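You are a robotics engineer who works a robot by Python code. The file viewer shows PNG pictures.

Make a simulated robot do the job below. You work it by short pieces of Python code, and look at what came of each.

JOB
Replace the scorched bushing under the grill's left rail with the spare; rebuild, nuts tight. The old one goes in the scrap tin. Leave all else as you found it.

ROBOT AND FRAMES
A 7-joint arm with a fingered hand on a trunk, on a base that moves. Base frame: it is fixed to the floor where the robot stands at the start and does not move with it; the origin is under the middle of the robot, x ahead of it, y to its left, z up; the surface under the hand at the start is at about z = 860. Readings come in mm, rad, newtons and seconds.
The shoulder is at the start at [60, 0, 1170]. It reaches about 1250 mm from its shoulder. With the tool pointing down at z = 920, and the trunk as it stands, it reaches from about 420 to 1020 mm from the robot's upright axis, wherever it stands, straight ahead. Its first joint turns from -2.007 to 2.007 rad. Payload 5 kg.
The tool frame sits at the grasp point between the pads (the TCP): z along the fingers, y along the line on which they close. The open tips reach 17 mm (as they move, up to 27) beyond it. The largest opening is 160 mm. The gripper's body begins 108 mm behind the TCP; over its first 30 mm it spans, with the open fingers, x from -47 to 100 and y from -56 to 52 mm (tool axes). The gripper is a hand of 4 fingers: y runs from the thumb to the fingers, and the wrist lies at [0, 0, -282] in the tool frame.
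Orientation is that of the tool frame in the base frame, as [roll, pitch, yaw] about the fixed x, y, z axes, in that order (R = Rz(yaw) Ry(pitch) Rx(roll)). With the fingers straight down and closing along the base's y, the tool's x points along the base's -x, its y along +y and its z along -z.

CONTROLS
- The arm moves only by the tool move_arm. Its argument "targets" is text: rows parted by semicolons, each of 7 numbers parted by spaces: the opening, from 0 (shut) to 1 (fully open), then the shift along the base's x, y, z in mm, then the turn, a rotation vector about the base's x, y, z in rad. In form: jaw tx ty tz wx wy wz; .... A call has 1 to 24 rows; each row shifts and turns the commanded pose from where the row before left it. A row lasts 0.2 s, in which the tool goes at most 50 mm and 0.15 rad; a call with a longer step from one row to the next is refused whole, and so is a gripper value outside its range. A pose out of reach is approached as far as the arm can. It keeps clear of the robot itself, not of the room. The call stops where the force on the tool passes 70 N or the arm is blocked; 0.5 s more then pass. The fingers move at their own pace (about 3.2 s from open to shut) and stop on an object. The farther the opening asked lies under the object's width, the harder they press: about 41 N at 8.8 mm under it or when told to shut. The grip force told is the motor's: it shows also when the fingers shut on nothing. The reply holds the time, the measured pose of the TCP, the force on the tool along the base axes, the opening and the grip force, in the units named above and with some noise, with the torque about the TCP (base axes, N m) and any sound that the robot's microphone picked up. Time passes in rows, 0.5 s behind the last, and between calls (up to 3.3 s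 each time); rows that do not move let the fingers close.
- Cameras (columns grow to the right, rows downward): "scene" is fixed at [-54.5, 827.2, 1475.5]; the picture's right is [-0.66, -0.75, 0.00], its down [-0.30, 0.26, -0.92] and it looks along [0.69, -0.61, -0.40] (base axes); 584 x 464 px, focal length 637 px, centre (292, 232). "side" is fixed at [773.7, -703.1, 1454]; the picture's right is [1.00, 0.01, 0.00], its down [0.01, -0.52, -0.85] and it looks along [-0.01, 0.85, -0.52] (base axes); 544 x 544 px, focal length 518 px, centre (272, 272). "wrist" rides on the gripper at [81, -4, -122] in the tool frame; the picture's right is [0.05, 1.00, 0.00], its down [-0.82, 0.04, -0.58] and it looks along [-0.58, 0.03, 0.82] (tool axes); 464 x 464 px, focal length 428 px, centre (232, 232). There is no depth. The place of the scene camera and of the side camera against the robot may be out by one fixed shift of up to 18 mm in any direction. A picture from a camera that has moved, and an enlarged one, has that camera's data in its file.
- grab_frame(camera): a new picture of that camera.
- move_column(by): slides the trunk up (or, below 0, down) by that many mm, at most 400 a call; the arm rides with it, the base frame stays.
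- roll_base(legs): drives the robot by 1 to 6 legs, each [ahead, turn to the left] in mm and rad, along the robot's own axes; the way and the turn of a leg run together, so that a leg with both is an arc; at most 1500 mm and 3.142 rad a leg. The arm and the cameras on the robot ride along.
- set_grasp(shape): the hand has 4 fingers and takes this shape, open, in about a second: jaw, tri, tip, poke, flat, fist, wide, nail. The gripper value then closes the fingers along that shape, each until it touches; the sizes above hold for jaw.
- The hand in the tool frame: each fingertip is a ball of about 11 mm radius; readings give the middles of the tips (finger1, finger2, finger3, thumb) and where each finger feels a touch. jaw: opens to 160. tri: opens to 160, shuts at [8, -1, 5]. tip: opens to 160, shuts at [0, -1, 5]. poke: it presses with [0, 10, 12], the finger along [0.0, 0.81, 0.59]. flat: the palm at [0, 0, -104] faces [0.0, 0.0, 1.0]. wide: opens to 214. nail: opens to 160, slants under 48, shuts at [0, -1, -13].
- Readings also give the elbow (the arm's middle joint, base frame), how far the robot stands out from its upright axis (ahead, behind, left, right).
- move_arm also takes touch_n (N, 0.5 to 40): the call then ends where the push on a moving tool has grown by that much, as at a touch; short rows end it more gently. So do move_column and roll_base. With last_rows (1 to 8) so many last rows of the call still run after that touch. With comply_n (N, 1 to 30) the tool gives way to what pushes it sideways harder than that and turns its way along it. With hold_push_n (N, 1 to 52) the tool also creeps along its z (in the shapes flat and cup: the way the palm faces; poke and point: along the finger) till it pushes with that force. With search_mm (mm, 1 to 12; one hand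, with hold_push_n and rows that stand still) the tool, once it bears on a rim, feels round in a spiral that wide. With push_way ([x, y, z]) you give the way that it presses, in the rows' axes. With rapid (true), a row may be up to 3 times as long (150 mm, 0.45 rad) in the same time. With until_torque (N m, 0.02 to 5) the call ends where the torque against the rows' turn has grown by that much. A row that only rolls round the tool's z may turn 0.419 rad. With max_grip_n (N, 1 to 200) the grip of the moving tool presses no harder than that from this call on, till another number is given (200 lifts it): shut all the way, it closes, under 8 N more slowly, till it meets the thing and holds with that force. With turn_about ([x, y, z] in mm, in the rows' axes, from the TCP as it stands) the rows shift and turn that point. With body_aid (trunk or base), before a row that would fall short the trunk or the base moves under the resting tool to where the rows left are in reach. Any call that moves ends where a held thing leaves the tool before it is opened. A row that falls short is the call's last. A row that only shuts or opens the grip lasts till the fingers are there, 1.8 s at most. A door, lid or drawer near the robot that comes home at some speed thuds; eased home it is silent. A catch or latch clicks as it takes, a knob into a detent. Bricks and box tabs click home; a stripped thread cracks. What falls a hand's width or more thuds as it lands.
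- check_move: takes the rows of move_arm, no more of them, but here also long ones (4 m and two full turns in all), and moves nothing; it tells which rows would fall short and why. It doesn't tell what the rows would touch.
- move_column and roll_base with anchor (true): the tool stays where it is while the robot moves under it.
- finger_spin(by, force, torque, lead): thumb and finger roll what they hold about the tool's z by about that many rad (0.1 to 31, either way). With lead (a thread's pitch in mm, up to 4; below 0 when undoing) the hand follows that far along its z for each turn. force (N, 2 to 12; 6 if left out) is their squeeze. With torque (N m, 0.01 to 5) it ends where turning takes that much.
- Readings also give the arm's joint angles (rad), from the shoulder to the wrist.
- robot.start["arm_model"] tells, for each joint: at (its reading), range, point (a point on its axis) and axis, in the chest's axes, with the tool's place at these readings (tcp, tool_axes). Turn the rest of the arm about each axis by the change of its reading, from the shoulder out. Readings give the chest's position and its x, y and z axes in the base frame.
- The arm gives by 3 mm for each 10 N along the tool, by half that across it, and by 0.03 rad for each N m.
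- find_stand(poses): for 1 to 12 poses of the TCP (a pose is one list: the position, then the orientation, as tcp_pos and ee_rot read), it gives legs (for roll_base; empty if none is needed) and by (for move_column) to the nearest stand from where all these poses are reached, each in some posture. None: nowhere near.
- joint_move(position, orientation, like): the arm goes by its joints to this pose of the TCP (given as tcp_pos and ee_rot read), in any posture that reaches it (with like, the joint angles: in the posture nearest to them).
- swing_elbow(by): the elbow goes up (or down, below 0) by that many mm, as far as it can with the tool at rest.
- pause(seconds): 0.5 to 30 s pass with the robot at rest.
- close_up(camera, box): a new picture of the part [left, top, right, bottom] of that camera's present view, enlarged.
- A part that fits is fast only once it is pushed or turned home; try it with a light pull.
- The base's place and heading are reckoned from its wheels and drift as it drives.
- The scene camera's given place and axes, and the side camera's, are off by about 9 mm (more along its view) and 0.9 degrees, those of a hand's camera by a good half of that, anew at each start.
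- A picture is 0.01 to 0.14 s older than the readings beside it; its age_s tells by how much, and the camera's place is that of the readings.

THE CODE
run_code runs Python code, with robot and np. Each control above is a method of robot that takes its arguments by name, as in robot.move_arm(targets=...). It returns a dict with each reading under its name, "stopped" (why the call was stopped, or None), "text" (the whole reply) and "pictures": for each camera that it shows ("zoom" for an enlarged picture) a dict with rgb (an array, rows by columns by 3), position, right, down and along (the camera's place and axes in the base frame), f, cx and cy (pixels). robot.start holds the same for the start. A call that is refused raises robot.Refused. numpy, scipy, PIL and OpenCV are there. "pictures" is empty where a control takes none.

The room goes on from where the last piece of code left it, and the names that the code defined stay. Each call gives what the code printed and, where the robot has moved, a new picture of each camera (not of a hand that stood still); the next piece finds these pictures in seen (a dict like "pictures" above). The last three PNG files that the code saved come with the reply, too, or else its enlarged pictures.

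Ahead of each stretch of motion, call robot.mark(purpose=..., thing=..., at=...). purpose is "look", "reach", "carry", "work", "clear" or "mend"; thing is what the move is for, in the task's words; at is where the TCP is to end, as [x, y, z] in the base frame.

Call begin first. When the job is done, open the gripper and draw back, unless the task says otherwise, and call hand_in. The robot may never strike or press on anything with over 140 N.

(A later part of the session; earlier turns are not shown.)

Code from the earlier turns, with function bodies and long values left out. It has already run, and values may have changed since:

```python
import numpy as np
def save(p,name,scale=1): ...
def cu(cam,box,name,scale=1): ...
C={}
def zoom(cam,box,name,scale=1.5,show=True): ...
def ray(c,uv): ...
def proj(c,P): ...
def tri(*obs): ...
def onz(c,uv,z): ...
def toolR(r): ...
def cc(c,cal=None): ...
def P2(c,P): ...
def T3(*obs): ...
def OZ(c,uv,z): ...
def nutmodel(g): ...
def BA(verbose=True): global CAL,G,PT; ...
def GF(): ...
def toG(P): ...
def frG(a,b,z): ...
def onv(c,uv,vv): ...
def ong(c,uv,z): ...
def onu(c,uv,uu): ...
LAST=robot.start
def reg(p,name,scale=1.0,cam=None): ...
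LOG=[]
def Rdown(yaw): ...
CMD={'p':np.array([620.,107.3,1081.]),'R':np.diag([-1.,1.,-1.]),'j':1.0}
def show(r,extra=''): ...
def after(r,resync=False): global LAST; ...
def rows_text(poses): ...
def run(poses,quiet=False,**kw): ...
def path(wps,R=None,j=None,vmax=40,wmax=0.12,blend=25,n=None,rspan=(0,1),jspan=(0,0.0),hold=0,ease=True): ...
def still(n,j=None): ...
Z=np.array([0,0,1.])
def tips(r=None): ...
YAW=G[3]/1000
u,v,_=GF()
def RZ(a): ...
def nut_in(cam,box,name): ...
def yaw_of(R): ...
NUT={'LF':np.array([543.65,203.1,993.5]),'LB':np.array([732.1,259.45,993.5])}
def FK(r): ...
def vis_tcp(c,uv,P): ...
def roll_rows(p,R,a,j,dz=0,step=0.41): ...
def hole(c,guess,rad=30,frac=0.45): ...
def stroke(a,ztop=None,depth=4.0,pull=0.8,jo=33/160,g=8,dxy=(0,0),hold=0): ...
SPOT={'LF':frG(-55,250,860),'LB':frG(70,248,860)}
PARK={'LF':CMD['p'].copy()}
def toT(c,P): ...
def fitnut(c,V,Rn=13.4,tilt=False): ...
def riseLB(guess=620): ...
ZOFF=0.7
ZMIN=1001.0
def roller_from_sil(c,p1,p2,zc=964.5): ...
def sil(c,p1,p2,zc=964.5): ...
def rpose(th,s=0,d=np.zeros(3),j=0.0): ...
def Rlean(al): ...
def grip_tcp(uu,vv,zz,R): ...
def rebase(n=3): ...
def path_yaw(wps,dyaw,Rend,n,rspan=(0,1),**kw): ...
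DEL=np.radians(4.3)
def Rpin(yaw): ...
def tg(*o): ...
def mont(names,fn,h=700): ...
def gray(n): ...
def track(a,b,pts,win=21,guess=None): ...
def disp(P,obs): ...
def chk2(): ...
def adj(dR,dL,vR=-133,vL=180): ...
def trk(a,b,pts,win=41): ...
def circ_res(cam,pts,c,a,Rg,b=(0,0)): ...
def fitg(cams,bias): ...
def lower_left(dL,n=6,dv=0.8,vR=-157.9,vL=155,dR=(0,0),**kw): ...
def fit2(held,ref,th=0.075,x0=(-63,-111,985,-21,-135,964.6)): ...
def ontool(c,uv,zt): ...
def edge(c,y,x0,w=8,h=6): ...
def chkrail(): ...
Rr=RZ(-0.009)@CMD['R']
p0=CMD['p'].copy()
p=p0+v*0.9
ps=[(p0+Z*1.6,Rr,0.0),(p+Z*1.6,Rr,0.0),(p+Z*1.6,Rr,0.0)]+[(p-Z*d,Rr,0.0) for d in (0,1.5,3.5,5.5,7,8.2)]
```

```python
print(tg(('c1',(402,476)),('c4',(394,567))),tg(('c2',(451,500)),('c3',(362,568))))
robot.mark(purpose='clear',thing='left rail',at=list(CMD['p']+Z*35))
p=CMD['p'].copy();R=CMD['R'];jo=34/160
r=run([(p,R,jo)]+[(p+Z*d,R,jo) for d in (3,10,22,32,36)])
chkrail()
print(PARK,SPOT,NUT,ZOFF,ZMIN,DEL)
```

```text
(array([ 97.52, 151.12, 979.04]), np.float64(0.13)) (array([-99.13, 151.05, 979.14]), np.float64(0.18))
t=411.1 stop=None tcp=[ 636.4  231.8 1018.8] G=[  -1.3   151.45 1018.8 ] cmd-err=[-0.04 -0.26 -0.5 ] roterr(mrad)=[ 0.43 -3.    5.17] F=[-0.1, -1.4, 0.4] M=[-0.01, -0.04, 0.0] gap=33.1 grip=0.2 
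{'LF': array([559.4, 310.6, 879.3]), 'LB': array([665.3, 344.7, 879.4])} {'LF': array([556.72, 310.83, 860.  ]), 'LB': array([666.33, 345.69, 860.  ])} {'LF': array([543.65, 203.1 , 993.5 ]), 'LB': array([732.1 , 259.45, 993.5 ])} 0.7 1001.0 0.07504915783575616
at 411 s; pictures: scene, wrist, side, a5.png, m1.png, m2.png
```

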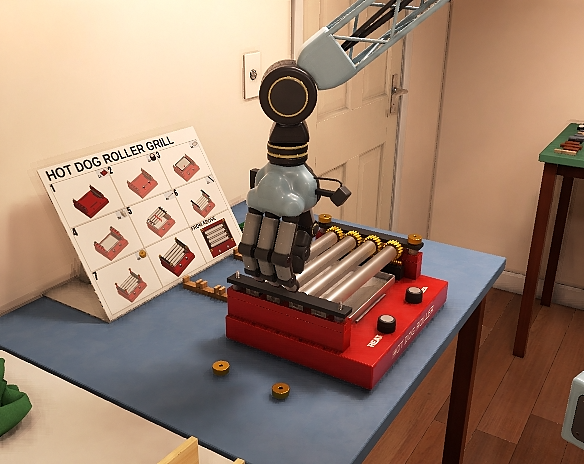

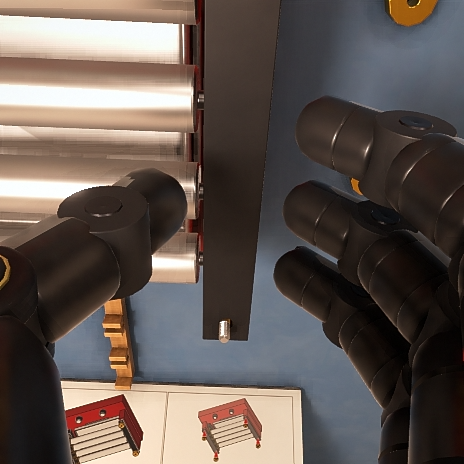

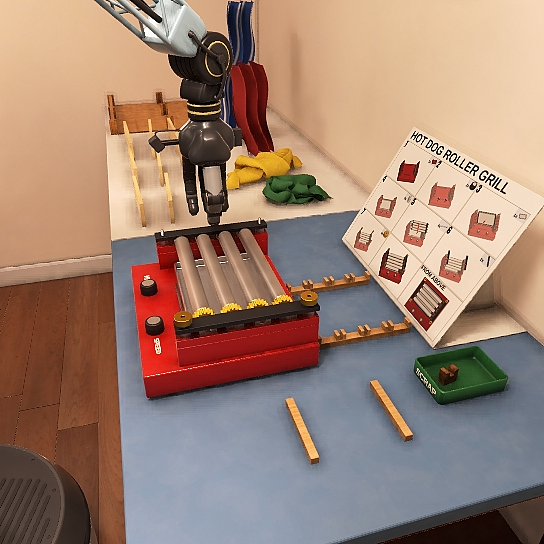

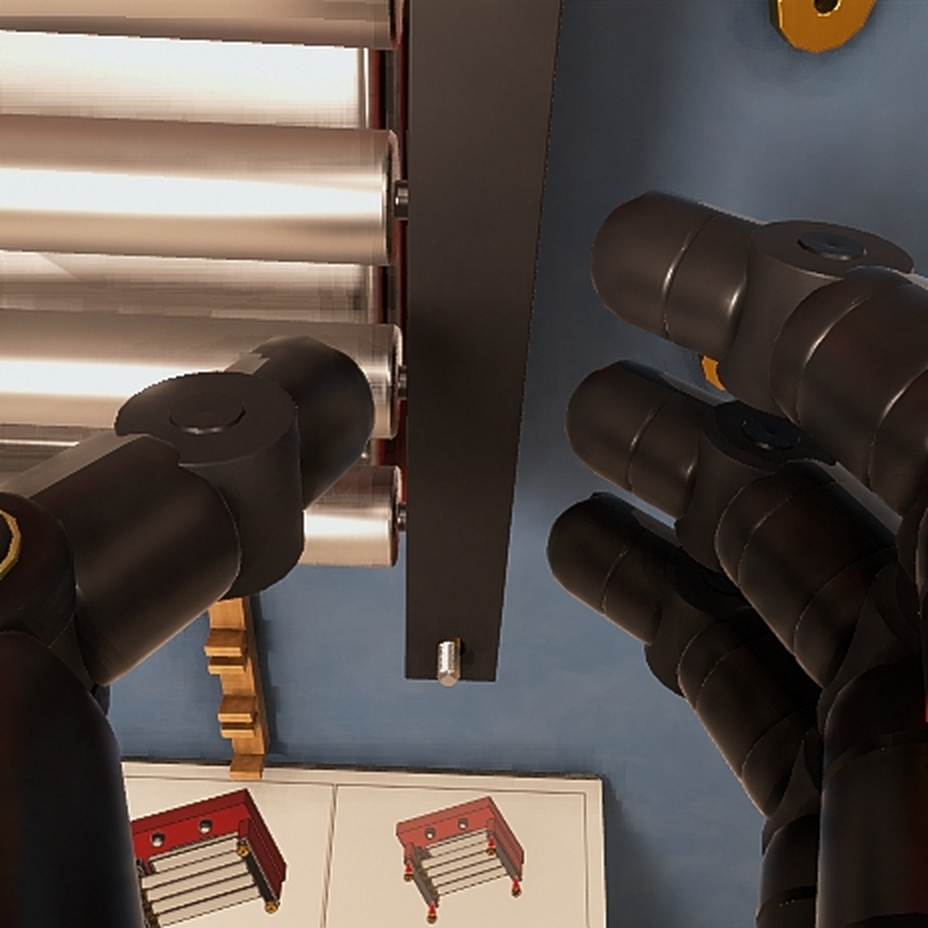

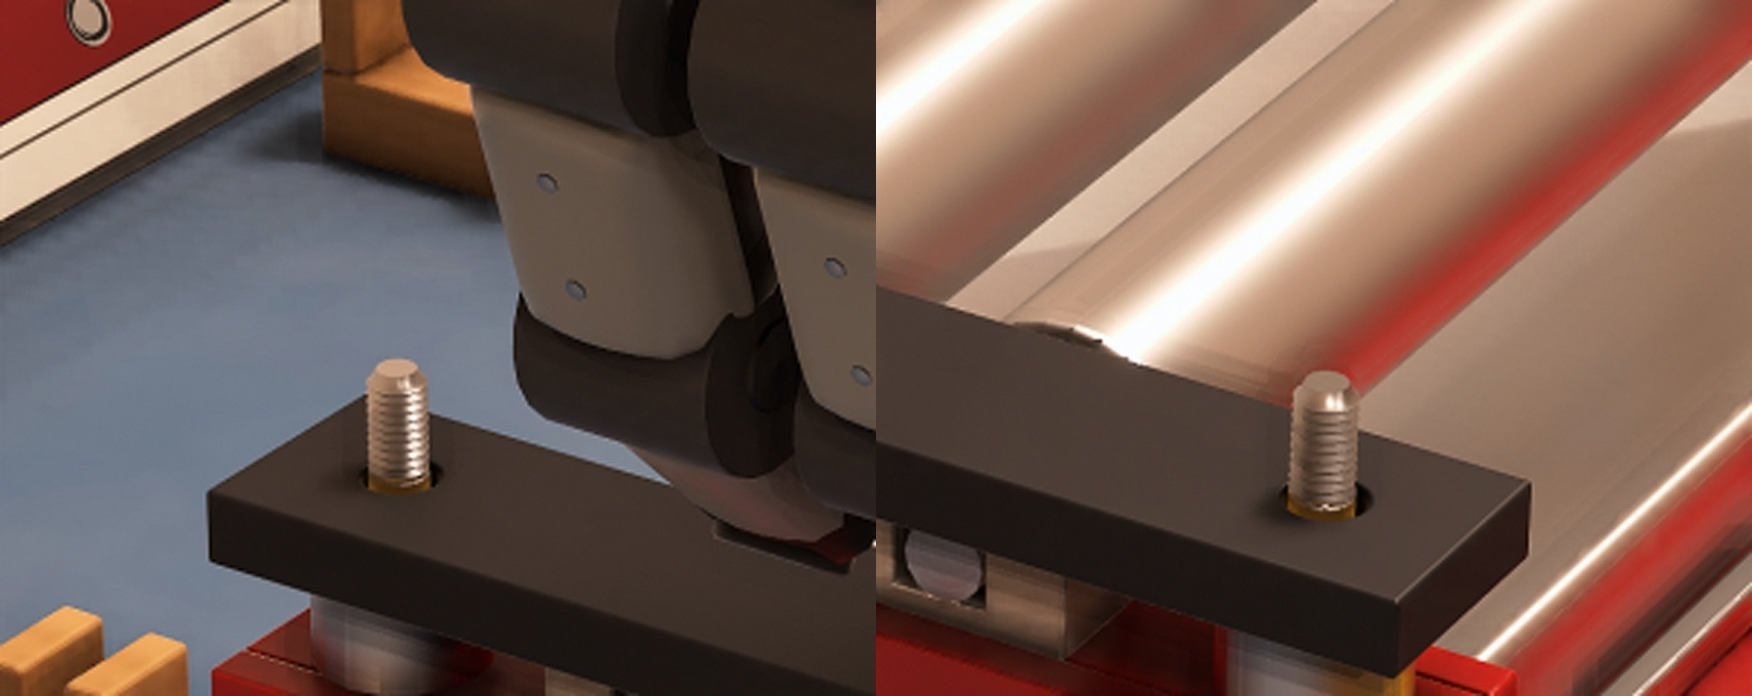

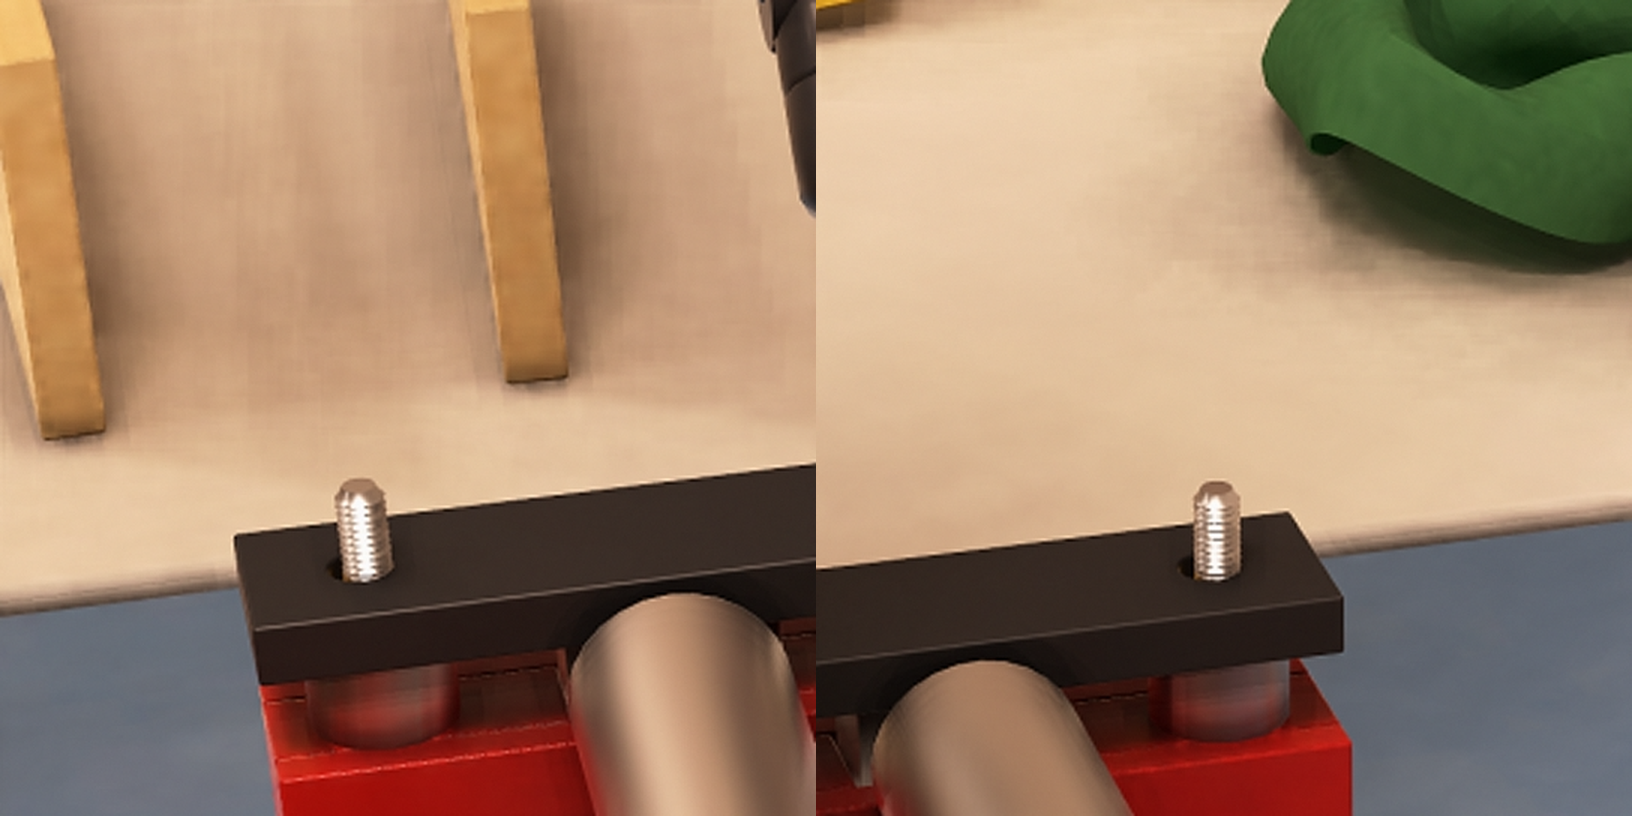

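```python
for i,l in enumerate(LOG[:48]):
    R=toolR(l)
    print(i,l['time'],toG(l['tcp_pos']).round(1),'yaw',round(yaw_of(R),2),'zax',R[:,2].round(3)[:2],'q7',l['joint angles'][6],'F',l['contact_force'],'Mz',l['moment'][2],'gap',l['finger_gap'],l['finger_force'],l['shape'],(l['stopped'] or '')[:30])
```

```text
0 0.9 [ -52.7   36.9 1080.9] yaw -0.0 zax [-0. -0.] q7 -1.314 F [-0.3, -0.4, 0.3] Mz -0.02 gap 160.3 0.1 tip 
1 3.8 [ -97.4  150.  1044.2] yaw 0.29 zax [ 0.   -0.01] q7 -1.347 F [-0.4, -0.1, 0.0] Mz 0.03 gap 48.2 0.1 tip 
2 5.7 [-100.1  153.3  993.3] yaw 0.29 zax [ 0.   -0.01] q7 -1.306 F [-0.2, -0.1, 0.3] Mz -0.03 gap 35.0 0.0 tip 
3 7.9 [-96.6 150.9 993.3] yaw 0.29 zax [ 0.   -0.01] q7 -1.309 F [1.6, 0.9, 0.2] Mz -0.01 gap 22.9 15.5 tip 
4 9.4 [-96.8 149.  993.9] yaw 0.52 zax [0.01 0.  ] q7 -1.517 F [3.3, 3.2, -0.5] Mz -0.01 gap 22.7 29.8 tip 
5 10.2 [-97.8 151.5 994. ] yaw 0.52 zax [0.01 0.  ] q7 -1.515 F [3.6, 1.3, 0.5] Mz 0.0 gap 22.2 8.1 tip 
6 101.6 [-87.4 152.1 997.7] yaw -1.39 zax [0.01 0.07] q7 0.126 F [0.1, 0.1, 0.1] Mz -0.03 gap 79.5 0.1 tip 
7 101.6 [-87.4 152.1 997.7] yaw -1.39 zax [0.01 0.07] q7 0.126 F [0.1, 0.1, 0.1] Mz -0.03 gap 79.5 0.1 tip 
8 103.5 [ -98.4  149.5 1002.2] yaw -1.39 zax [ 0.01 -0.  ] q7 0.225 F [-0.2, -0.4, -0.3] Mz 0.0 gap 34.8 3.2 tip 
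9 106.6 [ -98.8  150.8 1001.9] yaw 1.31 zax [0. 0.] q7 -2.122 F [-0.3, 3.2, 0.5] Mz -0.02 gap 19.4 7.7 tip 
10 114.7 [ -98.6  149.5 1000.8] yaw 1.31 zax [-0. -0.] q7 -2.128 F [-2.8, -1.5, 0.3] Mz -0.04 gap 19.9 7.9 tip 
11 122.4 [ -97.5  150.5 1001.1] yaw 1.31 zax [0. 0.] q7 -2.124 F [-2.7, 1.4, 0.5] Mz 0.01 gap 22.8 8.3 tip 
12 130.1 [ -99.   150.4 1002. ] yaw 1.31 zax [-0. -0.] q7 -2.131 F [-4.3, 0.8, 0.4] Mz -0.06 gap 21.0 7.8 tip 
13 138.5 [ -98.2  149.6 1006.1] yaw 1.31 zax [-0. -0.] q7 -2.14 F [-1.2, -0.8, 0.2] Mz 0.01 gap 22.9 9.7 tip 
14 143.0 [-53.4 249.3 889.2] yaw -0.75 zax [-0.   -0.01] q7 -0.141 F [-0.5, 0.0, 0.7] Mz 0.01 gap 22.9 10.0 tip 
15 145.6 [-52.5 249.  879.3] yaw -0.75 zax [ 0.   -0.01] q7 -0.14 F [0.0, -0.8, 0.1] Mz 0.02 gap 22.9 10.1 tip stopped in row 10: the force o
16 147.8 [-54.6 248.9 908.1] yaw -0.75 zax [ 0.01 -0.  ] q7 -0.147 F [0.3, 0.3, 0.8] Mz -0.01 gap 39.8 0.0 tip 
17 152.2 [ 97.6 150.1 999.4] yaw -2.41 zax [ 0.01 -0.  ] q7 1.073 F [0.0, -0.2, 0.4] Mz -0.02 gap 40.1 0.2 tip 
18 156.6 [  95.5  152.  1001.4] yaw 1.51 zax [ 0. -0.] q7 -2.283 F [0.1, 3.6, 0.6] Mz -0.03 gap 19.8 11.8 tip 
19 164.6 [  95.8  151.5 1001.7] yaw 1.5 zax [ 0.   -0.01] q7 -2.276 F [1.2, 1.8, 0.5] Mz -0.04 gap 21.8 8.0 tip 
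20 172.3 [  96.4  151.9 1001.4] yaw 1.5 zax [-0.   -0.01] q7 -2.281 F [-1.2, 1.0, -2.3] Mz -0.02 gap 22.7 8.0 tip 
21 179.9 [  97.4  151.  1002.5] yaw 1.51 zax [-0.   -0.01] q7 -2.288 F [-1.0, 2.3, -0.8] Mz 0.0 gap 22.9 7.6 tip 
22 187.6 [  96.3  150.5 1004.2] yaw 1.5 zax [-0.   -0.01] q7 -2.276 F [-0.2, -0.8, 2.2] Mz -0.02 gap 22.1 7.7 tip 
23 195.4 [  97.6  151.1 1007.2] yaw 1.51 zax [-0.  0.] q7 -2.299 F [-1.9, 1.0, 1.7] Mz -0.03 gap 20.4 10.5 tip 
24 198.9 [  98.   150.5 1003.9] yaw 1.65 zax [-0.  0.] q7 -2.419 F [0.8, 0.2, -1.0] Mz -0.02 gap 21.2 9.6 tip 
25 203.0 [ 58.8 252.3 886.5] yaw 0.29 zax [-0.01  0.  ] q7 -1.037 F [-0.4, -0.3, -0.2] Mz -0.05 gap 21.2 9.9 tip 
26 205.4 [ 58.7 251.3 879.4] yaw 0.29 zax [-0.01 -0.  ] q7 -1.035 F [-0.8, -0.9, 1.6] Mz 0.02 gap 21.2 10.0 tip stopped in row 9: the force on
27 207.9 [ 58.6 249.4 908.9] yaw 0.29 zax [-0.01  0.  ] q7 -1.049 F [0.1, -0.7, -0.4] Mz 0.0 gap 37.4 0.0 tip 
28 210.2 [   0.1  150.3 1048.3] yaw 0.29 zax [0. 0.] q7 -1.255 F [-0.8, -0.5, 0.4] Mz 0.02 gap 69.3 0.1 tip 
29 211.1 [   0.4  150.1 1048.2] yaw 0.29 zax [-0.  0.] q7 -1.253 F [0.3, -0.3, -0.4] Mz -0.02 gap 159.8 0.0 jaw 
30 214.2 [  -1.2  149.3 1011.8] yaw 0.29 zax [-0.  0.] q7 -1.229 F [-0.4, -0.1, 0.3] Mz 0.0 gap 41.5 0.0 jaw 
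31 217.0 [  1.  152.1 982.9] yaw 0.29 zax [ 0. -0.] q7 -1.204 F [-3.0, -0.8, 1.3] Mz -0.1 gap 36.0 0.1 jaw stopped in row 12: the force o
32 218.2 [ -0.1 149.8 982.5] yaw 0.29 zax [-0.  0.] q7 -1.208 F [-0.4, 0.1, 0.8] Mz -0.01 gap 28.3 13.4 jaw 
33 220.4 [  -1.1  150.8 1006.6] yaw 0.29 zax [-0.  0.] q7 -1.223 F [-0.4, -1.2, -0.8] Mz 0.0 gap 25.3 20.6 jaw 
34 224.9 [ 110.8 -333.3  895.4] yaw 0.29 zax [-0.  0.] q7 -1.906 F [0.9, 0.0, -1.3] Mz 0.03 gap 25.3 19.9 jaw 
35 227.0 [ 110.  -333.8  883.5] yaw 0.29 zax [-0.  0.] q7 -1.906 F [0.6, 0.1, 2.2] Mz -0.02 gap 25.4 20.1 jaw stopped in row 8: the force on
36 229.1 [ 108.3 -331.9  923.4] yaw 0.29 zax [0. 0.] q7 -1.909 F [0.3, 0.9, -0.7] Mz -0.01 gap 38.5 0.0 jaw 
37 232.9 [ -22.1   -8.4 1008.7] yaw -1.29 zax [ 0. -0.] q7 -0.119 F [0.6, -0.7, -0.8] Mz 0.0 gap 23.5 0.0 jaw 
38 235.9 [-21.3  -9.4 984.4] yaw -1.29 zax [ 0. -0.] q7 -0.117 F [-0.1, 0.0, 3.0] Mz 0.03 gap 19.5 0.2 jaw stopped in row 12: the force o
39 237.2 [-22.2  -7.7 983.3] yaw -1.28 zax [ 0.01 -0.  ] q7 -0.124 F [-1.8, -0.2, 13.6] Mz 0.09 gap 19.2 0.0 jaw 
40 238.5 [-22.2  -7.7 983.1] yaw -1.28 zax [0.01 0.  ] q7 -0.126 F [-1.9, -0.5, 13.6] Mz -0.01 gap 18.4 5.7 jaw 
41 246.7 [-20.6  -9.5 987. ] yaw -1.28 zax [-0.01  0.02] q7 -0.159 F [0.7, -0.2, -0.6] Mz 0.02 gap 16.4 4.9 jaw 
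42 249.6 [-21.9  92.3 981.6] yaw -1.28 zax [0.01 0.  ] q7 0.054 F [1.4, -0.5, 12.6] Mz -0.01 gap 19.0 0.1 jaw 
43 251.1 [-22.2  92.4 981.3] yaw -1.28 zax [0.01 0.  ] q7 0.054 F [1.7, 0.1, 11.4] Mz -0.04 gap 18.9 4.9 jaw 
44 252.1 [-22.1  92.2 982. ] yaw -1.28 zax [0.01 0.  ] q7 0.054 F [0.4, 0.3, 2.1] Mz 0.01 gap 18.9 4.5 jaw 
45 253.5 [-23.7  92.5 985. ] yaw -1.28 zax [-0.01  0.01] q7 0.037 F [-0.4, -1.0, 0.6] Mz -0.05 gap 18.2 4.7 jaw 
46 258.1 [-79.  -10.6 990.3] yaw -1.28 zax [0.48 0.14] q7 -0.356 F [-0.2, 0.4, -1.0] Mz 0.02 gap 33.9 0.1 jaw 
47 260.4 [-66.9  -9.9 969.1] yaw -1.28 zax [0.48 0.14] q7 -0.368 F [-0.4, -0.3, 2.0] Mz 0.01 gap 31.4 0.0 jaw stopped in row 7: the force on
at 411 s; pictures: none, as the robot has not moved
```

```python
NB=np.array([665.8,345.3,874.0]);RY=Rdown(YAW)
robot.mark(purpose='reach',thing='back nut',at=[665.8,345.3,879.5])
r=robot.set_grasp(shape='tip');after(r);CMD['j']=1.0
tp=np.array([NB[0],NB[1],890.0])
ps=path([tp+Z*122+v*1.0],R=RY,j=38/160,n=11)
sv=dict(CMD);CMD.update(p=ps[-1][0],R=RY,j=38/160)
CMD.update(sv)
# one flowing path: slow across while the fingers narrow, then down
ps=path([np.array([tp[0],tp[1],1020.]),tp],R=RY,j=38/160,n=200,blend=40,rspan=(0,0.4),ease=False)
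f=np.r_[np.linspace(0.025,0.47,12),0.56,0.67,0.78,0.88,0.96,1.0]
ps=[ps[int(round(x*200))-1] for x in f]
print([tuple(toG(q[0]).round().astype(int).tolist()) for q in ps])
r=run(ps,max_grip_n=10);print(r['joint angles'],r['fingertips'])
zoom('wrist',[130,120,330,320],'n1',2.3,True)
```

```text
[(2, 157, 1019), (7, 165, 1019), (11, 173, 1019), (16, 180, 1020), (21, 188, 1020), (26, 196, 1020), (31, 205, 1020), (36, 213, 1020), (41, 221, 1020), (46, 229, 1018), (50, 236, 1015), (54, 243, 1010), (59, 251, 992), (59, 252, 966), (59, 252, 941), (59, 252, 918), (59, 252, 899), (59, 252, 890)]
t=416.1 stop=None tcp=[664.2 343.6 889.9] G=[ 57.37 250.61 889.9 ] cmd-err=[-1.6 -1.7 -0.1] roterr(mrad)=[-1.14  1.75 -2.93] F=[0.0, -0.3, -0.1] M=[0.04, -0.02, -0.03] gap=39.3 grip=0.1 
[-0.052, 0.876, 0.665, 1.709, -0.709, 0.815, -0.808] [[30.9, 125.4, -15.1], [0.5, 29.0, 6.9], [-30.2, 125.4, -14.9], [0.2, -32.3, 4.8]]
at 416 s; pictures: scene, wrist, side, n1.png
```

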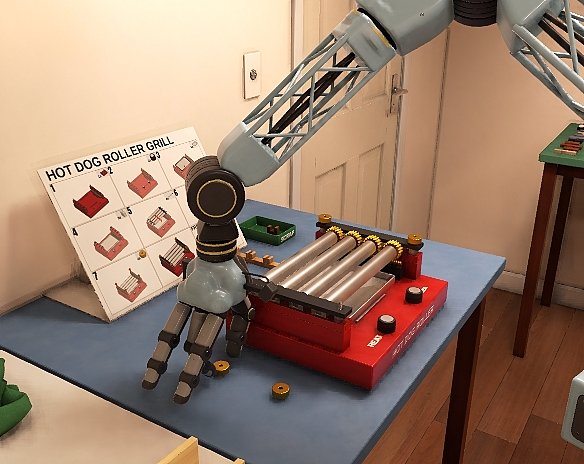

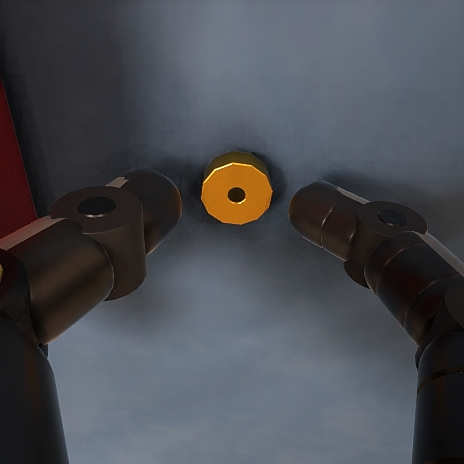

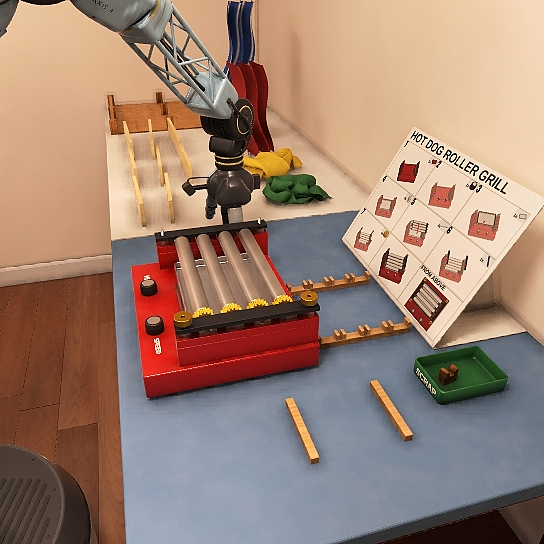

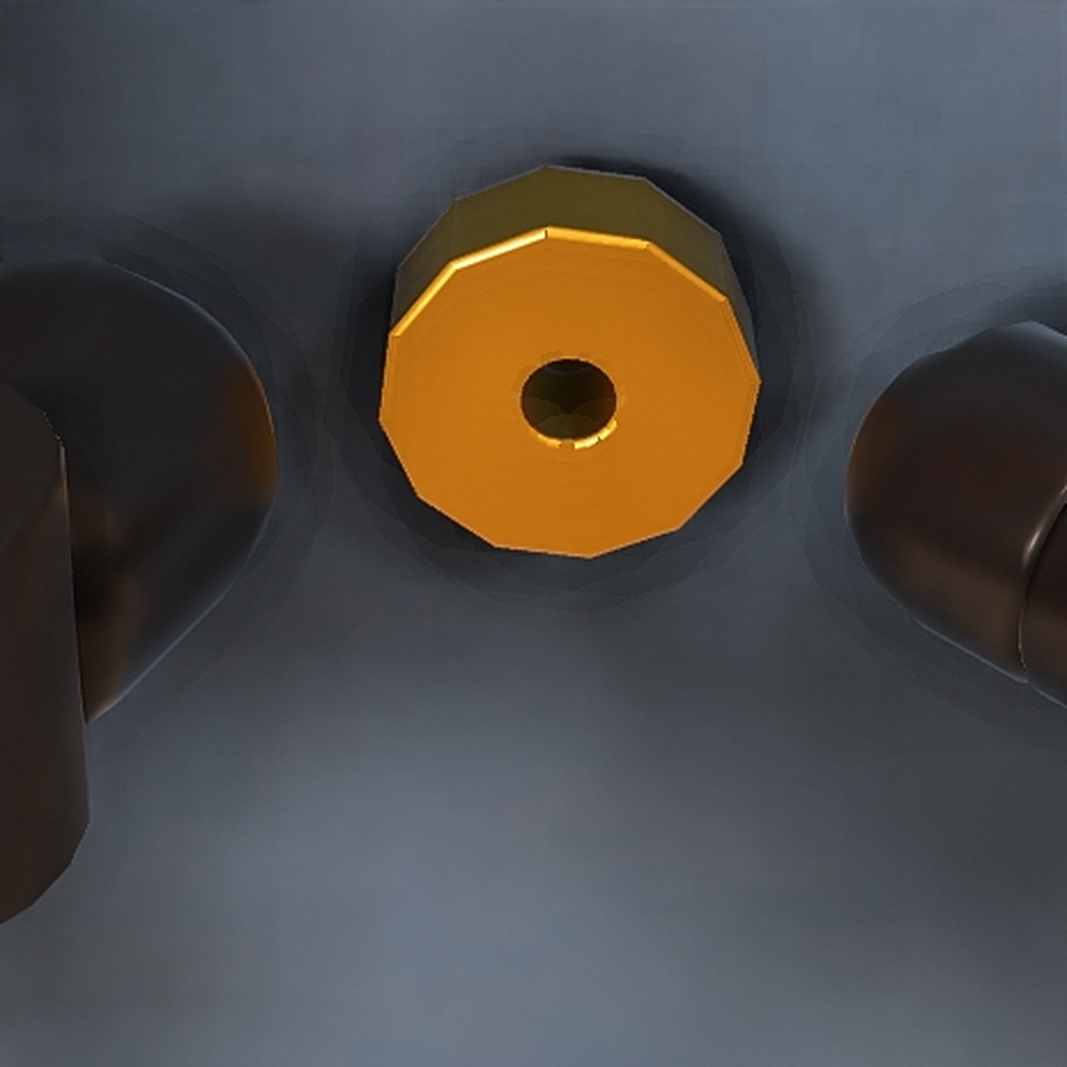

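```python
V=[(547,228),(649,241),(728,298),(760,384),(743,467),(681,529),(591,557),(495,546),(417,495),(379,417),(390,331),(453,261)]
x,e=fitnut('n1',V);print(x,e,np.degrees(x[3])%30)
print(fitnut('n1',V,tilt=True))
print('held ref',ontool('n1',(566,475),6.3))
```

```text
[-0.05  0.03 13.88  0.35] 1.8386739665027898 20.310614745561512
(array([-0.03,  0.02, 13.85,  0.35, -0.02,  0.  ]), np.float64(1.5527159187943533))
held ref [-1.43 -0.15  6.3 ]
at 416 s; pictures: none, as the robot has not moved
```

```python
print(ontool('n1',(276,460),4.5),ontool('n1',(846,492),6.3))
Rn_=RZ(-0.09)@CMD['R']
p=CMD['p']+CMD['R'][:,1]*1.0
ps=[(p-Z*d,Rn_,35/160) for d in (2.5,5.5,7.5,9,10,11,12)]
r=run(ps,touch_n=2.5);CMD['R']=Rn_
zoom('wrist',[130,120,330,320],'n1',2.3,True)
```

```text
[ -0.23 -19.47   4.5 ] [-1.69 18.87  6.3 ]
t=417.8 stop=None tcp=[665.2 347.6 879.4] G=[ 59.47 254.15 879.4 ] cmd-err=[-0.31  1.34  1.4 ] roterr(mrad)=[-0.98  1.84  2.07] F=[0.1, 0.3, 1.8] M=[0.02, 0.0, 0.03] gap=34.8 grip=0.0
at 418 s; pictures: scene, wrist, side, n1.png
```

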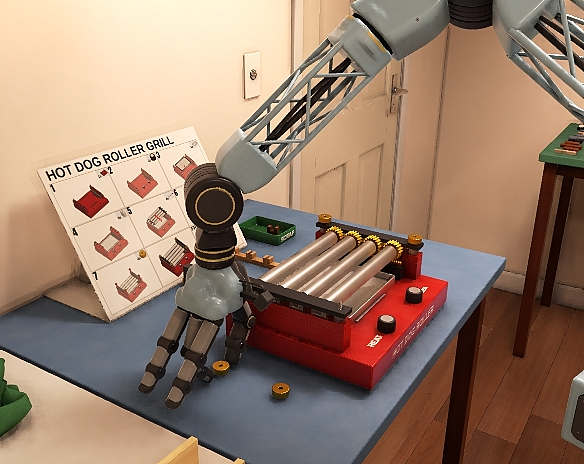

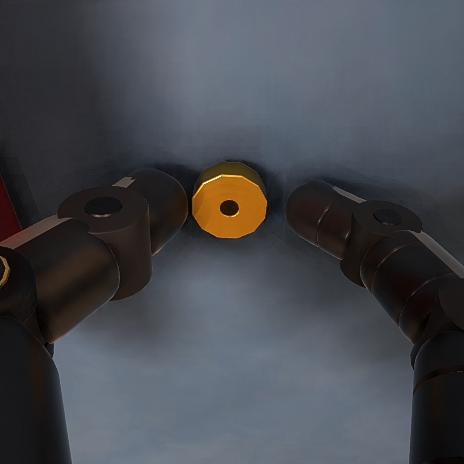

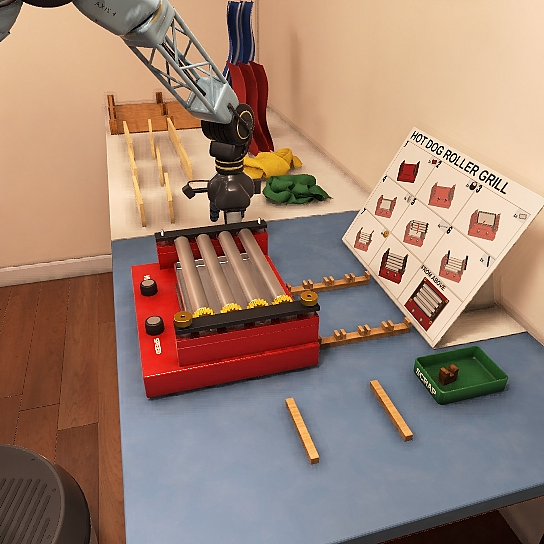

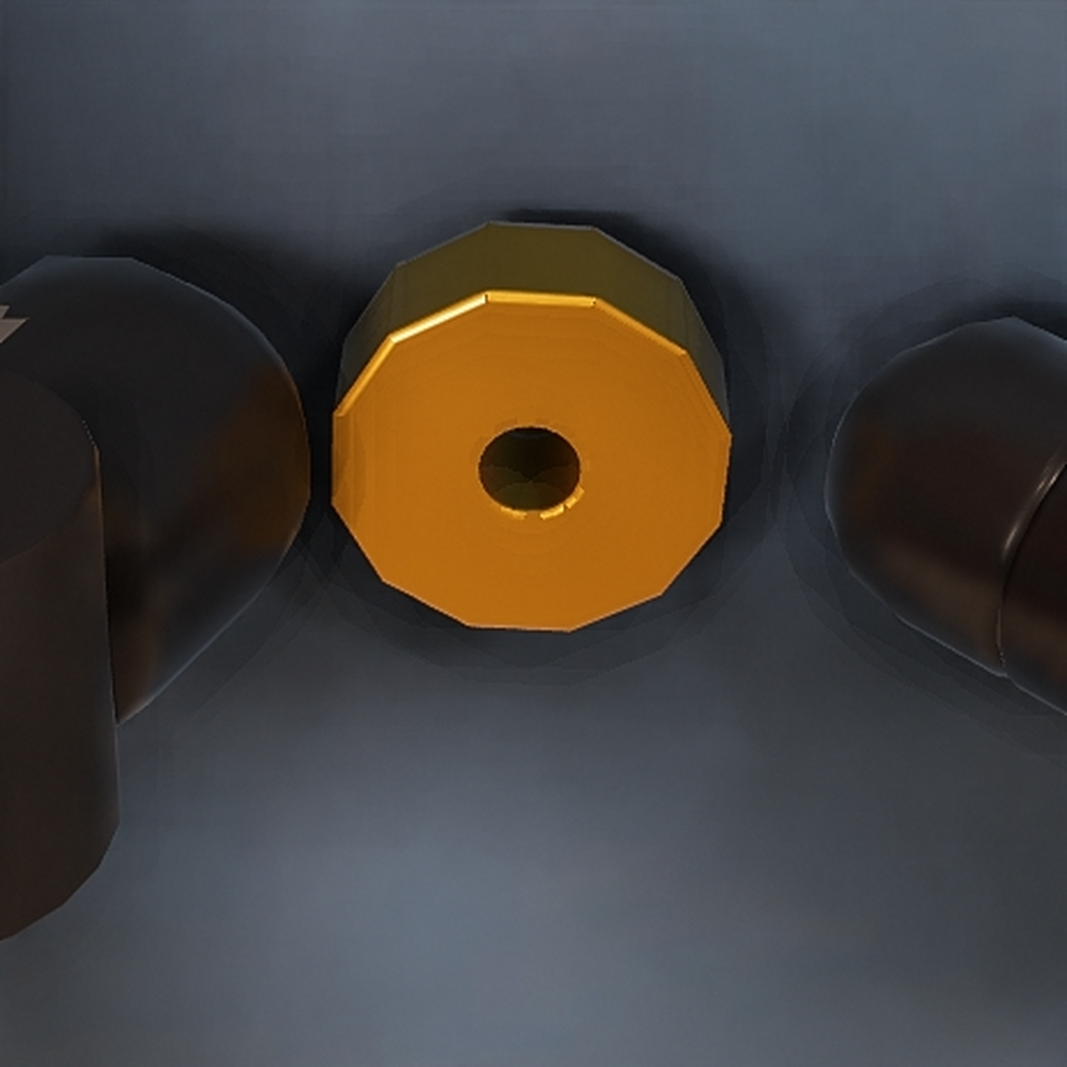

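```python
V=[(487,292),(596,298),(687,351),(732,435),(722,526),(661,597),(568,631),(468,625),(383,580),(333,503),(334,413),(390,336)]
x,e=fitnut('n1',V);print(x,e,np.degrees(x[3])%30)
p=CMD['p']+CMD['R'][:,1]*(x[1]+0.3)+Z*0.7
r=run([(p,Rn_,31/160),(p,Rn_,31/160)])
zoom('wrist',[130,120,330,320],'n1',2.3,True)
```

```text
[ 0.75 -2.67  3.27  0.27] 1.3043370681752668 15.415164336708058
t=418.8 stop=stopped in row 2: the held thing left the tool; the commanded pose is now the measured one tcp=[664.2 345.8 879.6] G=[ 58.   252.71 879.6 ] cmd-err=[-1.79  1.87  0.9 ] roterr(mrad)=[-0.98  1.84  2.07] F=[-1.0, 1.6, 0.8] M=[-0.04, 0.0, -0.02] gap=30.6 grip=0.1
at 419 s; pictures: scene, wrist, side, n1.png
```

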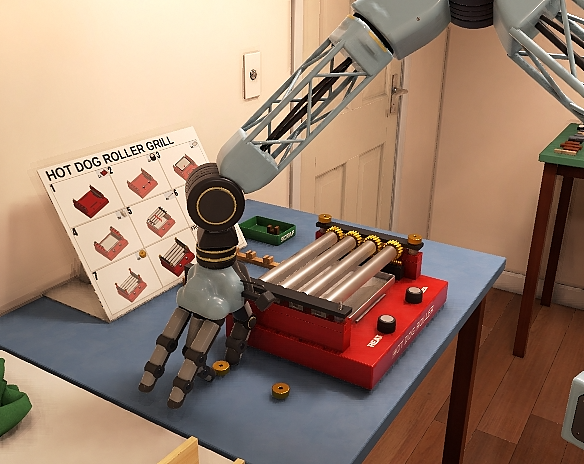

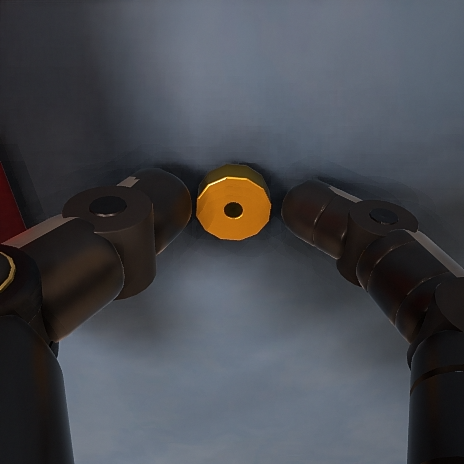

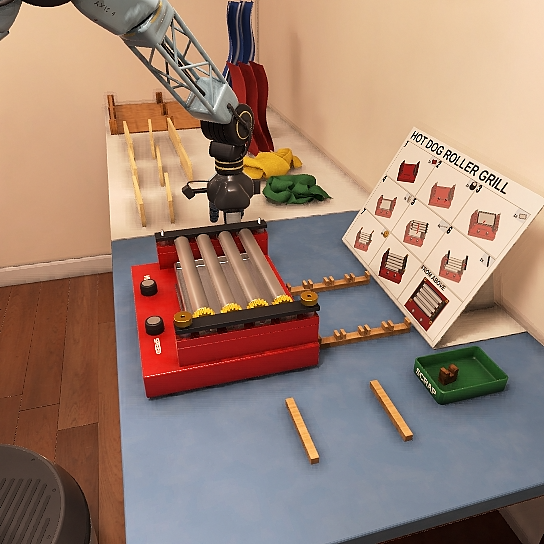

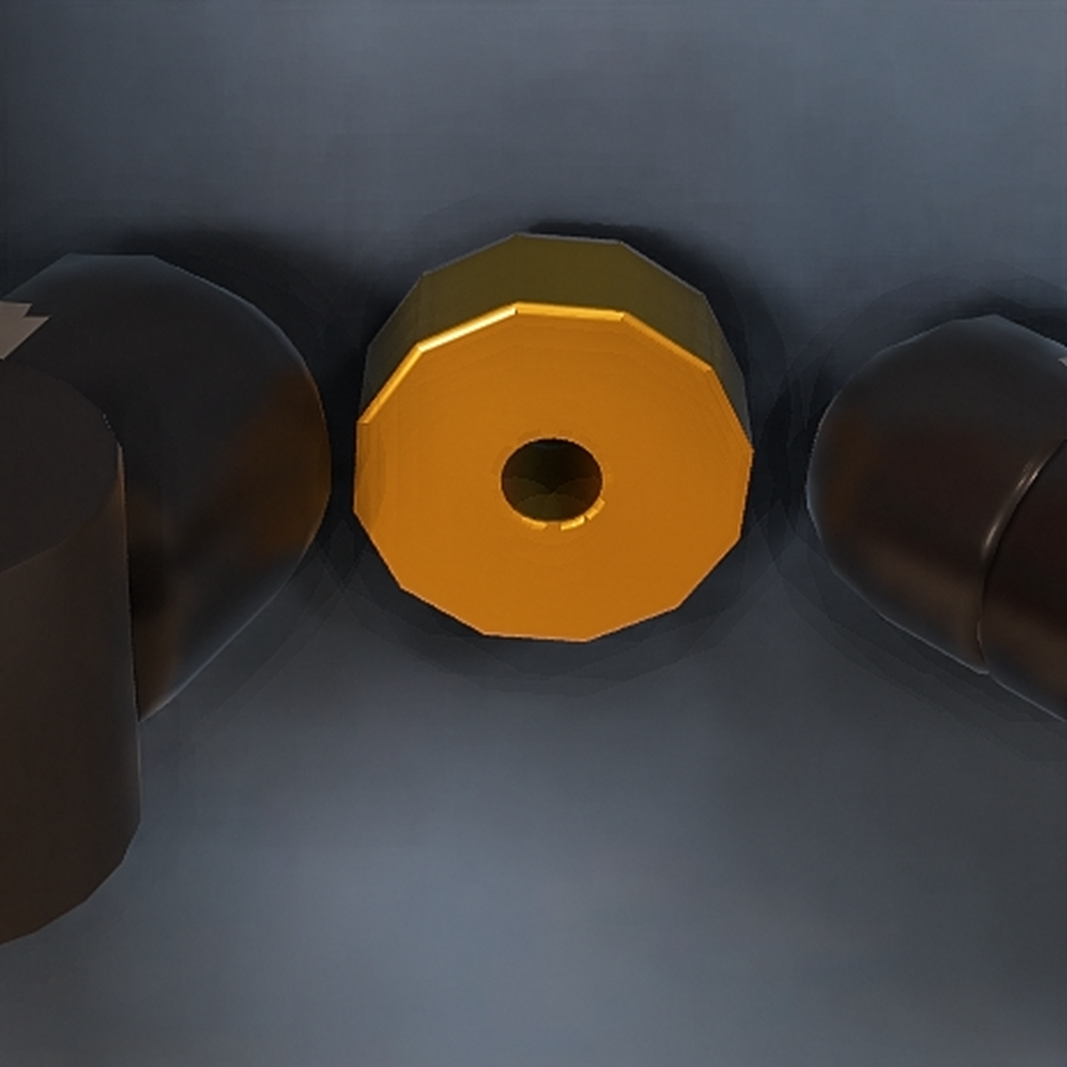

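```python
p=CMD['p']-CMD['R'][:,1]*0.6;R=CMD['R'].copy()
r=run([(p,R,31/160),(p,R,0.0),(p,R,0.0)],max_grip_n=11);print(r.get('touch'),r['fingertips'])
zoom('wrist',[130,120,330,320],'n1',2.3,True)
```

```text
t=420.5 stop=None tcp=[665.9 342.6 878.8] G=[ 58.71 249.16 878.8 ] cmd-err=[ 1.58 -2.61 -0.8 ] roterr(mrad)=[-1.96 -0.4   0.  ] F=[-0.3, -1.1, 1.4] M=[-0.05, -0.02, 0.01] gap=22.1 grip=10.9 
[None, [-1.5, 11.8, 6.2], None, [0.4, -15.4, 7.1]] [[29.3, 108.5, -2.1], [-0.2, 19.9, 5.7], [-30.2, 107.7, -3.6], [0.3, -24.3, 4.5]]
at 421 s; pictures: scene, wrist, side, n1.png
```

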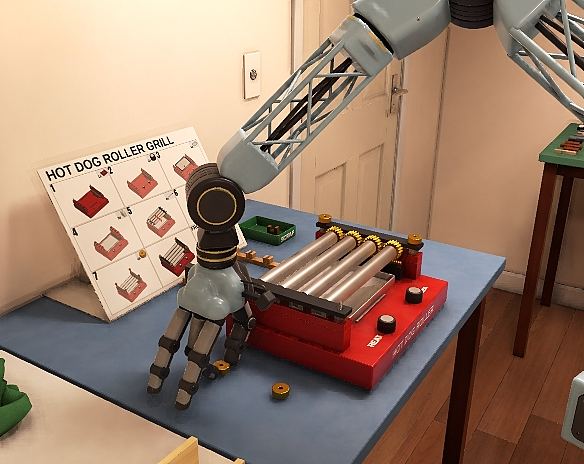

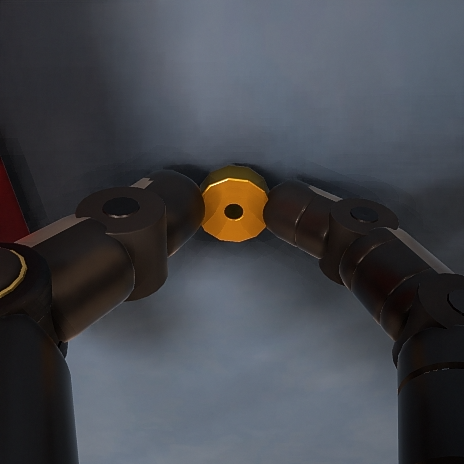

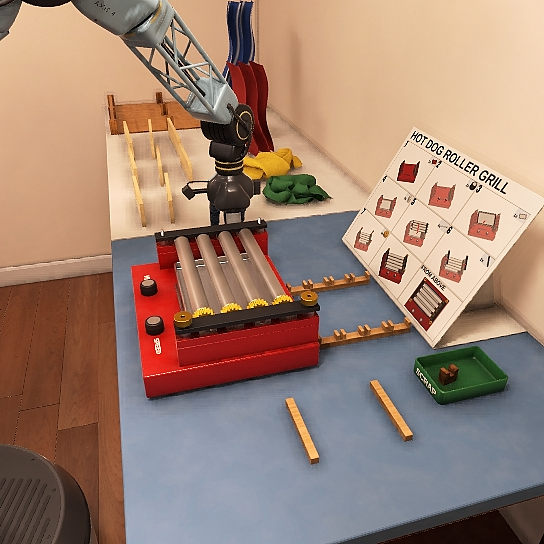

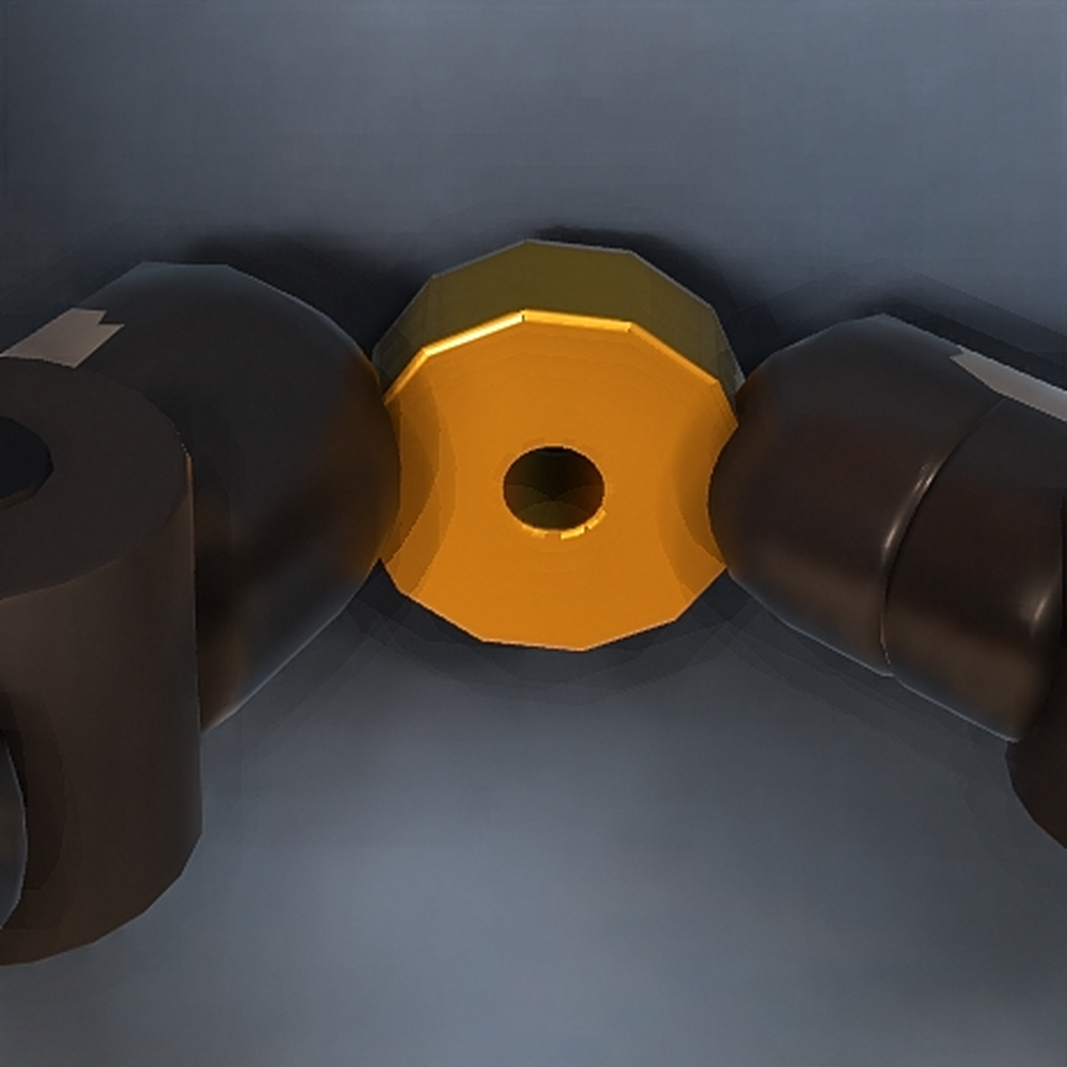

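```python
C['nLBheld']=C['n1']
R14=Rdown(1.4)
tp=NUT['LB'].copy();tp[2]=1015.0
tp=tp+R14[:,1]*1.0
robot.mark(purpose='carry',thing='back nut',at=[NUT['LB'][0],NUT['LB'][1],1003.0])
p0=CMD['p'].copy()
ps=path([p0+Z*150+v*3,tp+Z*16,tp],R=R14,n=18,blend=40,rspan=(0.2,0.9))
ps=[(p0+Z*3,CMD['R'],0.0)]+ps
print([tuple(toG(q[0]).round().astype(int).tolist()) for q in ps])
r=run(ps);print(r.get('touch'),r['joint angles'])
def chknut(k):
    zoom('wrist',[130,120,330,320],'n1',2.3,True)
    if k=='LB':
        zoom('scene',[215,250,265,290],'c1',2,True);zoom('side',[235,188,285,238],'c4',2,True)
    else:
        zoom('scene',[315,280,365,320],'c1',2,True);zoom('side',[140,200,190,250],'c4',2,True)
chknut('LB')
```

```text
[(58, 252, 883), (58, 252, 886), (58, 252, 899), (58, 253, 914), (58, 253, 930), (58, 253, 946), (58, 254, 962), (58, 254, 978), (58, 254, 994), (59, 252, 1009), (62, 243, 1022), (67, 230, 1029), (73, 215, 1030), (79, 200, 1030), (84, 186, 1031), (90, 171, 1030), (95, 156, 1028), (97, 151, 1020), (97, 151, 1015)]
t=424.8 stop=None tcp=[ 732.1  258.6 1013.4] G=[  98.07  149.72 1013.4 ] cmd-err=[ 0.99 -1.02 -1.6 ] roterr(mrad)=[0.27 1.57 0.59] F=[-0.1, -0.6, -0.3] M=[-0.02, 0.02, 0.01] gap=22.0 grip=11.3 
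[None, [-0.3, 11.7, 6.0], None, [1.0, -13.8, 5.0]] [0.258, 0.876, 0.986, 1.602, -0.794, 1.112, -2.035]
at 425 s; pictures: scene, wrist, side, n1.png, c1.png, c4.png
```

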